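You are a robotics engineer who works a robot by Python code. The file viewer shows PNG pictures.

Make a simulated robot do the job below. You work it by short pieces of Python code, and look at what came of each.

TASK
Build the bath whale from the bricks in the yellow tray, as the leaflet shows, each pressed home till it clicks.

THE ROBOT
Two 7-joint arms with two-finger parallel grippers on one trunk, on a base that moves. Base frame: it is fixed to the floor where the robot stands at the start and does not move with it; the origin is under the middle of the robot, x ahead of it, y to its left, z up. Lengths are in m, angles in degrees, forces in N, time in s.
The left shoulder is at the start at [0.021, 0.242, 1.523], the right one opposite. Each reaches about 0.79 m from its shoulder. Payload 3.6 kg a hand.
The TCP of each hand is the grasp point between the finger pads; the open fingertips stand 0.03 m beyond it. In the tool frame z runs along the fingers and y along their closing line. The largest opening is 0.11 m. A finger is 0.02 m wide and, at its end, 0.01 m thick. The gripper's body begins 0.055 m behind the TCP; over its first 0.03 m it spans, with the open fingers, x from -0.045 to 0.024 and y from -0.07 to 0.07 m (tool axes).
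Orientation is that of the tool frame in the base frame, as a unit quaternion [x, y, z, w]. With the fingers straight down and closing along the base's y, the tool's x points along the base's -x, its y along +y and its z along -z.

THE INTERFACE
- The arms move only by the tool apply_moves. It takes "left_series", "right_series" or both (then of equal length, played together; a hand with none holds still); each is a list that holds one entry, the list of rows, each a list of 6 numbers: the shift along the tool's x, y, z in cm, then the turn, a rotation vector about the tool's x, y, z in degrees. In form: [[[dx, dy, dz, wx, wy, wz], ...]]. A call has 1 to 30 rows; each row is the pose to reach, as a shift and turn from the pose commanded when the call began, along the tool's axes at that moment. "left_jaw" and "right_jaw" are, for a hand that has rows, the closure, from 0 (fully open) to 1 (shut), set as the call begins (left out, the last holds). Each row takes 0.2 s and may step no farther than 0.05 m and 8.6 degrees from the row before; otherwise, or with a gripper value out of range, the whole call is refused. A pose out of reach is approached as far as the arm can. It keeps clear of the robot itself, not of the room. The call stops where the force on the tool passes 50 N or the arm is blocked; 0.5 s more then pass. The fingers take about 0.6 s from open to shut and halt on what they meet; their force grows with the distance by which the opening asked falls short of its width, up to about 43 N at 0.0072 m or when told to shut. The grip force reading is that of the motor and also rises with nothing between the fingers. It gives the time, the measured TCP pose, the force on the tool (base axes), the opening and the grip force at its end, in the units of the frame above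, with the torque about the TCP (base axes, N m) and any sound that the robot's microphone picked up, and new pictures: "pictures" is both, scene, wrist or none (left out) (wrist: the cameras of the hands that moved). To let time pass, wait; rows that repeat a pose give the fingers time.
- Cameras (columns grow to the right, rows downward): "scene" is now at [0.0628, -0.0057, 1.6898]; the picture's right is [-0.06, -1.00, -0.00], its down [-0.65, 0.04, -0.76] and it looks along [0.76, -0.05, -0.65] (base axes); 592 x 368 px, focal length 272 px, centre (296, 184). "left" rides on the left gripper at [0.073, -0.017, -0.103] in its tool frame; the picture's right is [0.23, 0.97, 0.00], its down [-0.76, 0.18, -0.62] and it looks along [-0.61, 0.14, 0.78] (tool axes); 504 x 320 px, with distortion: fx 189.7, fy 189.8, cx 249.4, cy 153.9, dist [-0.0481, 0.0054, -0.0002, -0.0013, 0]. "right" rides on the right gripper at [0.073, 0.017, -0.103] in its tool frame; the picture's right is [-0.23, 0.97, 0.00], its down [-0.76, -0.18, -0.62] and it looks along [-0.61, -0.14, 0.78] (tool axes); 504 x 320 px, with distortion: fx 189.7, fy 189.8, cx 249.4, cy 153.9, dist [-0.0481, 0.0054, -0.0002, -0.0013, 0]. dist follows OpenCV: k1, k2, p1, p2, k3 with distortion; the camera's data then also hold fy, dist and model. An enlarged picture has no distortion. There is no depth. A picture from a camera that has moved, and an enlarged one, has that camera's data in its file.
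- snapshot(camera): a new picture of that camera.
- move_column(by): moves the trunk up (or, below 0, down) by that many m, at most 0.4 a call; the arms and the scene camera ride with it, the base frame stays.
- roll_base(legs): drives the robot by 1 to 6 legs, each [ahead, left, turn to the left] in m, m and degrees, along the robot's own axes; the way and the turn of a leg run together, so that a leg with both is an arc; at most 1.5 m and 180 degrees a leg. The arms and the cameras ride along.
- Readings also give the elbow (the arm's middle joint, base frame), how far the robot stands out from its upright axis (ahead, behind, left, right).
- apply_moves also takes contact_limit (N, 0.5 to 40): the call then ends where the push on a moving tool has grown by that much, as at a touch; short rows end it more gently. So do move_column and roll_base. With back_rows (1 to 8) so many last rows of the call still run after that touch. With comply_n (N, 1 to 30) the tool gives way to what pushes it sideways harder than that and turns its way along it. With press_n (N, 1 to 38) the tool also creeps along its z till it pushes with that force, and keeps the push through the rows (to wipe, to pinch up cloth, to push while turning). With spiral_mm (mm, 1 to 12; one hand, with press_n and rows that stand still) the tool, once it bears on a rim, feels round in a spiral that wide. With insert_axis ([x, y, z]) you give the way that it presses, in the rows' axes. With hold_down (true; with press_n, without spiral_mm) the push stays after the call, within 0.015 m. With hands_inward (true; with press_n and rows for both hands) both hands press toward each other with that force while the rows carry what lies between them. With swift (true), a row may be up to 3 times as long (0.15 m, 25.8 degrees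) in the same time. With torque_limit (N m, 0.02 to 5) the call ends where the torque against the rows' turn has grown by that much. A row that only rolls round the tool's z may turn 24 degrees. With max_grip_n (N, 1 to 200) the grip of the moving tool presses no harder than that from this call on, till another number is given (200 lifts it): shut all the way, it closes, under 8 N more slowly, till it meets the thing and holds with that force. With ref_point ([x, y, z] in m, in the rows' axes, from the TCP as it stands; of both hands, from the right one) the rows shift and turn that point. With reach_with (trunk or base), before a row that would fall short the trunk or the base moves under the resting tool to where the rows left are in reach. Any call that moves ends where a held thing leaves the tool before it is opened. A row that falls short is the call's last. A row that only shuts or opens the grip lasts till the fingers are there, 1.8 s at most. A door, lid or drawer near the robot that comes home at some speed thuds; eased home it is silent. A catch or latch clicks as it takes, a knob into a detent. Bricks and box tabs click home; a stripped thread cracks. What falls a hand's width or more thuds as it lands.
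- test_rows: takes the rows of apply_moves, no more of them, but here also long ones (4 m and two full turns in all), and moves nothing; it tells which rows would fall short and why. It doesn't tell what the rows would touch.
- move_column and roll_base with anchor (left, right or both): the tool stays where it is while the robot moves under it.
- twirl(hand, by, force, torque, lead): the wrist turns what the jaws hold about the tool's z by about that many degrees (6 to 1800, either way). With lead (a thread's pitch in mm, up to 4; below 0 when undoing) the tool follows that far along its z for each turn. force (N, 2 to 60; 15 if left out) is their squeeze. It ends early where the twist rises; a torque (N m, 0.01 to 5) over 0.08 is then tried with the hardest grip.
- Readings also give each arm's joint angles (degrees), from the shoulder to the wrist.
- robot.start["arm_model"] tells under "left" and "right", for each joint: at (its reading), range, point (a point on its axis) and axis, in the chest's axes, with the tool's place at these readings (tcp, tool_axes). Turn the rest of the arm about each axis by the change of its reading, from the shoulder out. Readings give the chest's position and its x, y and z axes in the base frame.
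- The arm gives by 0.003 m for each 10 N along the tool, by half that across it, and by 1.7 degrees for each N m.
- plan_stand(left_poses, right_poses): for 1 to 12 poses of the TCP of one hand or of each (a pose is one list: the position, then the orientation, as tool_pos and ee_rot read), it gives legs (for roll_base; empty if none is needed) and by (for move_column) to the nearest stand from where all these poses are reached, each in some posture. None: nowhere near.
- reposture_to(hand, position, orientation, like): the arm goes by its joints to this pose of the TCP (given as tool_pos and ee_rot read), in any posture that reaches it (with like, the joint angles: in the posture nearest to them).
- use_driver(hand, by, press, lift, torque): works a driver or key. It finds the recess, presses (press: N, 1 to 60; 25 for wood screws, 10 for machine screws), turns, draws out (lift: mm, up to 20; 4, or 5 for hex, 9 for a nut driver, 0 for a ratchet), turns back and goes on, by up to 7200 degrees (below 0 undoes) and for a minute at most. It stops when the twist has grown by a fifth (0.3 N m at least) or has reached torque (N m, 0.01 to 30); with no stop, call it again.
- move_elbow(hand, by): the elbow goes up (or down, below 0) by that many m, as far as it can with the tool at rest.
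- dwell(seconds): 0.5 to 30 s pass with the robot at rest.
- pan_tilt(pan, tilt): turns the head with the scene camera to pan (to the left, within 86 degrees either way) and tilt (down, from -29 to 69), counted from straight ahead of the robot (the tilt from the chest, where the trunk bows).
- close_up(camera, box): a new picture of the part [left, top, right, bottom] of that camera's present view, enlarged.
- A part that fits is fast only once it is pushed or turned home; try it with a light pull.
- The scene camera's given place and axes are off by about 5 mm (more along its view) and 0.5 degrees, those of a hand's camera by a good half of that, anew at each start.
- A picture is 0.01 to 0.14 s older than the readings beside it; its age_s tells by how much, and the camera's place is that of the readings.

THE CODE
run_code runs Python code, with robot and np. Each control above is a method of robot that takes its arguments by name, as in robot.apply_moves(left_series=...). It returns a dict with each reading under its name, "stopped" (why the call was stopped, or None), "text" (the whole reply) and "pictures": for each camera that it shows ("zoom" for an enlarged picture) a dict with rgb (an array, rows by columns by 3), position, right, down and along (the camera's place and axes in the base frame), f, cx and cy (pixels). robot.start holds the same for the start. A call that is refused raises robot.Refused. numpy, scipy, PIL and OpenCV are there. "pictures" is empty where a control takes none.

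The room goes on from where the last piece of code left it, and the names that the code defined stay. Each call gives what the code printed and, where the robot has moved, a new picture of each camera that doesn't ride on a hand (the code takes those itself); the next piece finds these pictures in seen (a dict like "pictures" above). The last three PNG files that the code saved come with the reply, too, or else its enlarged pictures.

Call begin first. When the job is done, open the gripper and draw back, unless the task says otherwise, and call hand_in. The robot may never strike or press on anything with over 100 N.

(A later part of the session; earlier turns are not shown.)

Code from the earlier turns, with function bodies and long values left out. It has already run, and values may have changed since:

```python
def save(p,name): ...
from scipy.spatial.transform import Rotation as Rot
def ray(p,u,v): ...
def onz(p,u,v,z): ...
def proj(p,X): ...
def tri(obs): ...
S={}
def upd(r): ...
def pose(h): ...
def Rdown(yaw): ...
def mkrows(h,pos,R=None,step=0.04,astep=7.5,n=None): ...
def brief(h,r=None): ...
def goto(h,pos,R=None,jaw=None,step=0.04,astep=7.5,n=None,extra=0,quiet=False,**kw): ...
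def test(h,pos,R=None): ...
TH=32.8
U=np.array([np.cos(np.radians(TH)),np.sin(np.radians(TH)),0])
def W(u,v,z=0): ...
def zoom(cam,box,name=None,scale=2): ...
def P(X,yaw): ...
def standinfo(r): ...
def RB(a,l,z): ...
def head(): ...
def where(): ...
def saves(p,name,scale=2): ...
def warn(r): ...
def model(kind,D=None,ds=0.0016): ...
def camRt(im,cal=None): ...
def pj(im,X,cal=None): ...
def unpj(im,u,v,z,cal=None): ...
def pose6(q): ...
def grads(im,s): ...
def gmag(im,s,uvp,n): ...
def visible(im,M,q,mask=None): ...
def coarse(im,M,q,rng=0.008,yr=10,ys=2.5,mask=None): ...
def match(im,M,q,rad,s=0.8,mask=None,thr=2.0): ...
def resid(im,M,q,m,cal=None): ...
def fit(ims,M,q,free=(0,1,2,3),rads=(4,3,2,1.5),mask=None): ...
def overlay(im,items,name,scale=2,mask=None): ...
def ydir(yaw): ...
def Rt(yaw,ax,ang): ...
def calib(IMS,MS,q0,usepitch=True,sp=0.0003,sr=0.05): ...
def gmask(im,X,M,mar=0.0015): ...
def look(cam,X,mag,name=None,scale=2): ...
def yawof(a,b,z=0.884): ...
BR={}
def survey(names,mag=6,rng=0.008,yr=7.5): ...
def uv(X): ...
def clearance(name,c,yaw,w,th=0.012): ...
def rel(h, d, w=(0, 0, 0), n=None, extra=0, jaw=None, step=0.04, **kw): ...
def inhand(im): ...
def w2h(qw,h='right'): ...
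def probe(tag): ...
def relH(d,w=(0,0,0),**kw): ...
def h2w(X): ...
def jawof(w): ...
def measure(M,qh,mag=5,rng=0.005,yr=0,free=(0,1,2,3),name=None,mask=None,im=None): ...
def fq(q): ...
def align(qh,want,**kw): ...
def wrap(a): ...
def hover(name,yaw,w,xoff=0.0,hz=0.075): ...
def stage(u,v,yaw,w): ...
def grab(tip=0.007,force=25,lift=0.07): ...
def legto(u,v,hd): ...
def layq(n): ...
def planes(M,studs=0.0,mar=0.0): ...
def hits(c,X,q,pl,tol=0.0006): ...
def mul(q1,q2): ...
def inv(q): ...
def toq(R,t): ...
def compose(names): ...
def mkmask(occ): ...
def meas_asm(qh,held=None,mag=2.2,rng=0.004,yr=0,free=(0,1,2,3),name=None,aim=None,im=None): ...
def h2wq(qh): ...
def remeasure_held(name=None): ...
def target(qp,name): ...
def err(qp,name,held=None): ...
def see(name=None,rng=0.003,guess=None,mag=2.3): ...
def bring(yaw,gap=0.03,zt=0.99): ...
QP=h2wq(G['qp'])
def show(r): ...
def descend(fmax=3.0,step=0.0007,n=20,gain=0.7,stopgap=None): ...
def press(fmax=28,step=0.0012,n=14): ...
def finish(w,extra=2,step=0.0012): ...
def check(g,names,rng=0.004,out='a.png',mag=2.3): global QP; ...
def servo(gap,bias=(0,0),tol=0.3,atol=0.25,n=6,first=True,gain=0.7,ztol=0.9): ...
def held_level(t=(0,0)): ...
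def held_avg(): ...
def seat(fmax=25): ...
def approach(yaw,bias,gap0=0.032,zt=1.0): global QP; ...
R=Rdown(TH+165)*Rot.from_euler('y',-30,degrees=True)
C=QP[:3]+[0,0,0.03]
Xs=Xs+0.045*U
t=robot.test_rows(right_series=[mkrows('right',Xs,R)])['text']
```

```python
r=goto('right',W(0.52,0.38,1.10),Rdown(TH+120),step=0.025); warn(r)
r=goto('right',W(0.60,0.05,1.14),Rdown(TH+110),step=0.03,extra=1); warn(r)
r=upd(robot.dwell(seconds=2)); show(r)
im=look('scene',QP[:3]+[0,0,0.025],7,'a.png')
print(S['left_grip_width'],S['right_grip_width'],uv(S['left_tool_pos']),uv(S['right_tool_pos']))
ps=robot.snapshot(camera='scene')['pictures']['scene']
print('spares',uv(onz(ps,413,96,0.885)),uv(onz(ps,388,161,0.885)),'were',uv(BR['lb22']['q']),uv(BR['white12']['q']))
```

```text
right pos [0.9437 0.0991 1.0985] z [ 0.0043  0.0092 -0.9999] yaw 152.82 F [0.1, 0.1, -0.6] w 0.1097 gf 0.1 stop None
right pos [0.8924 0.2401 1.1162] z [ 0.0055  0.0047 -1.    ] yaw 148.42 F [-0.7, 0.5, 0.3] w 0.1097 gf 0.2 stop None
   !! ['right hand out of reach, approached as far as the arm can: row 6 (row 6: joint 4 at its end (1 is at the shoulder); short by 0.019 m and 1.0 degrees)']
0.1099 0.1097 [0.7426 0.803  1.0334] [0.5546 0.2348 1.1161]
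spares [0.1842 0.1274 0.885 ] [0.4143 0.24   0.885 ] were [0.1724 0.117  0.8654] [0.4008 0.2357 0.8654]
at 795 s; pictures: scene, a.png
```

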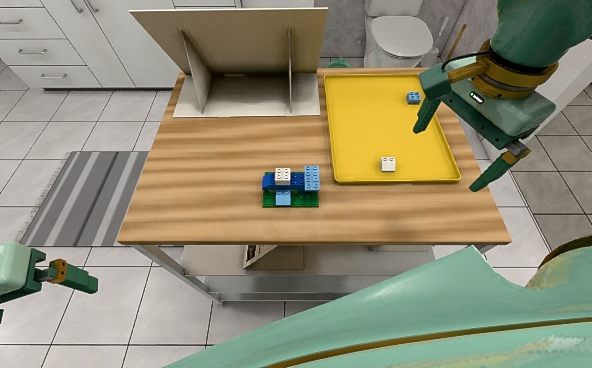

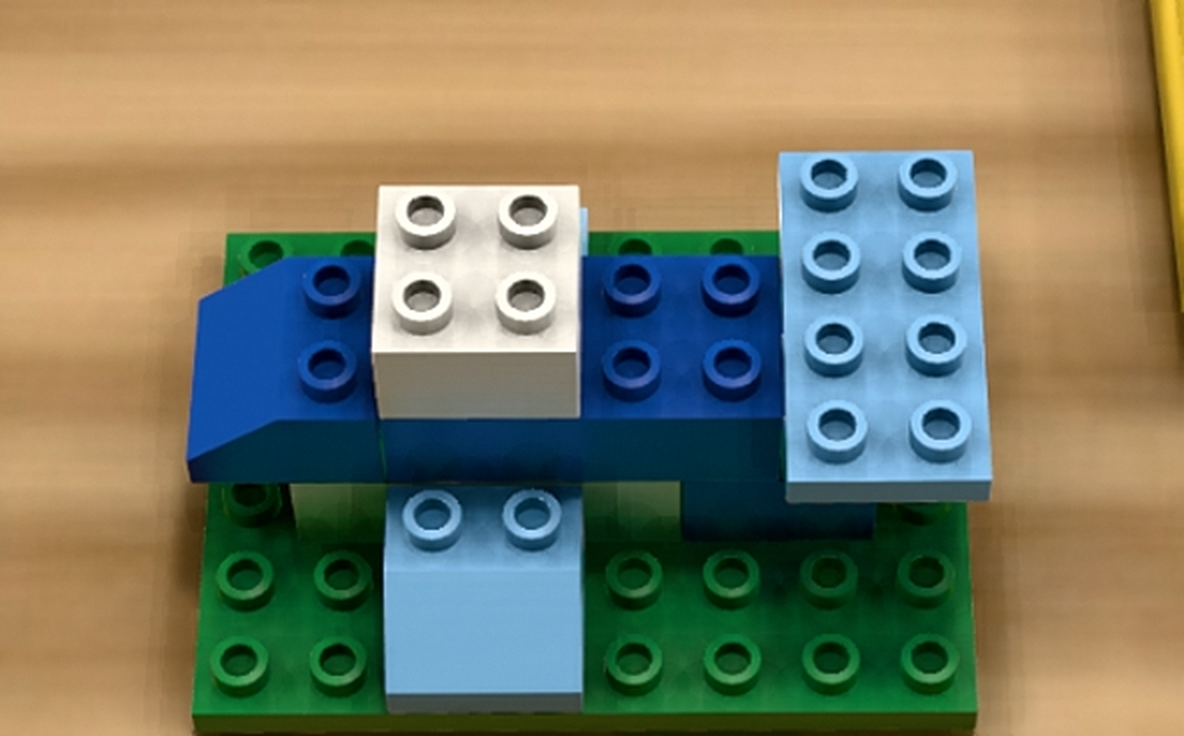

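Request:
hand_in()

```text
Handed in.
```

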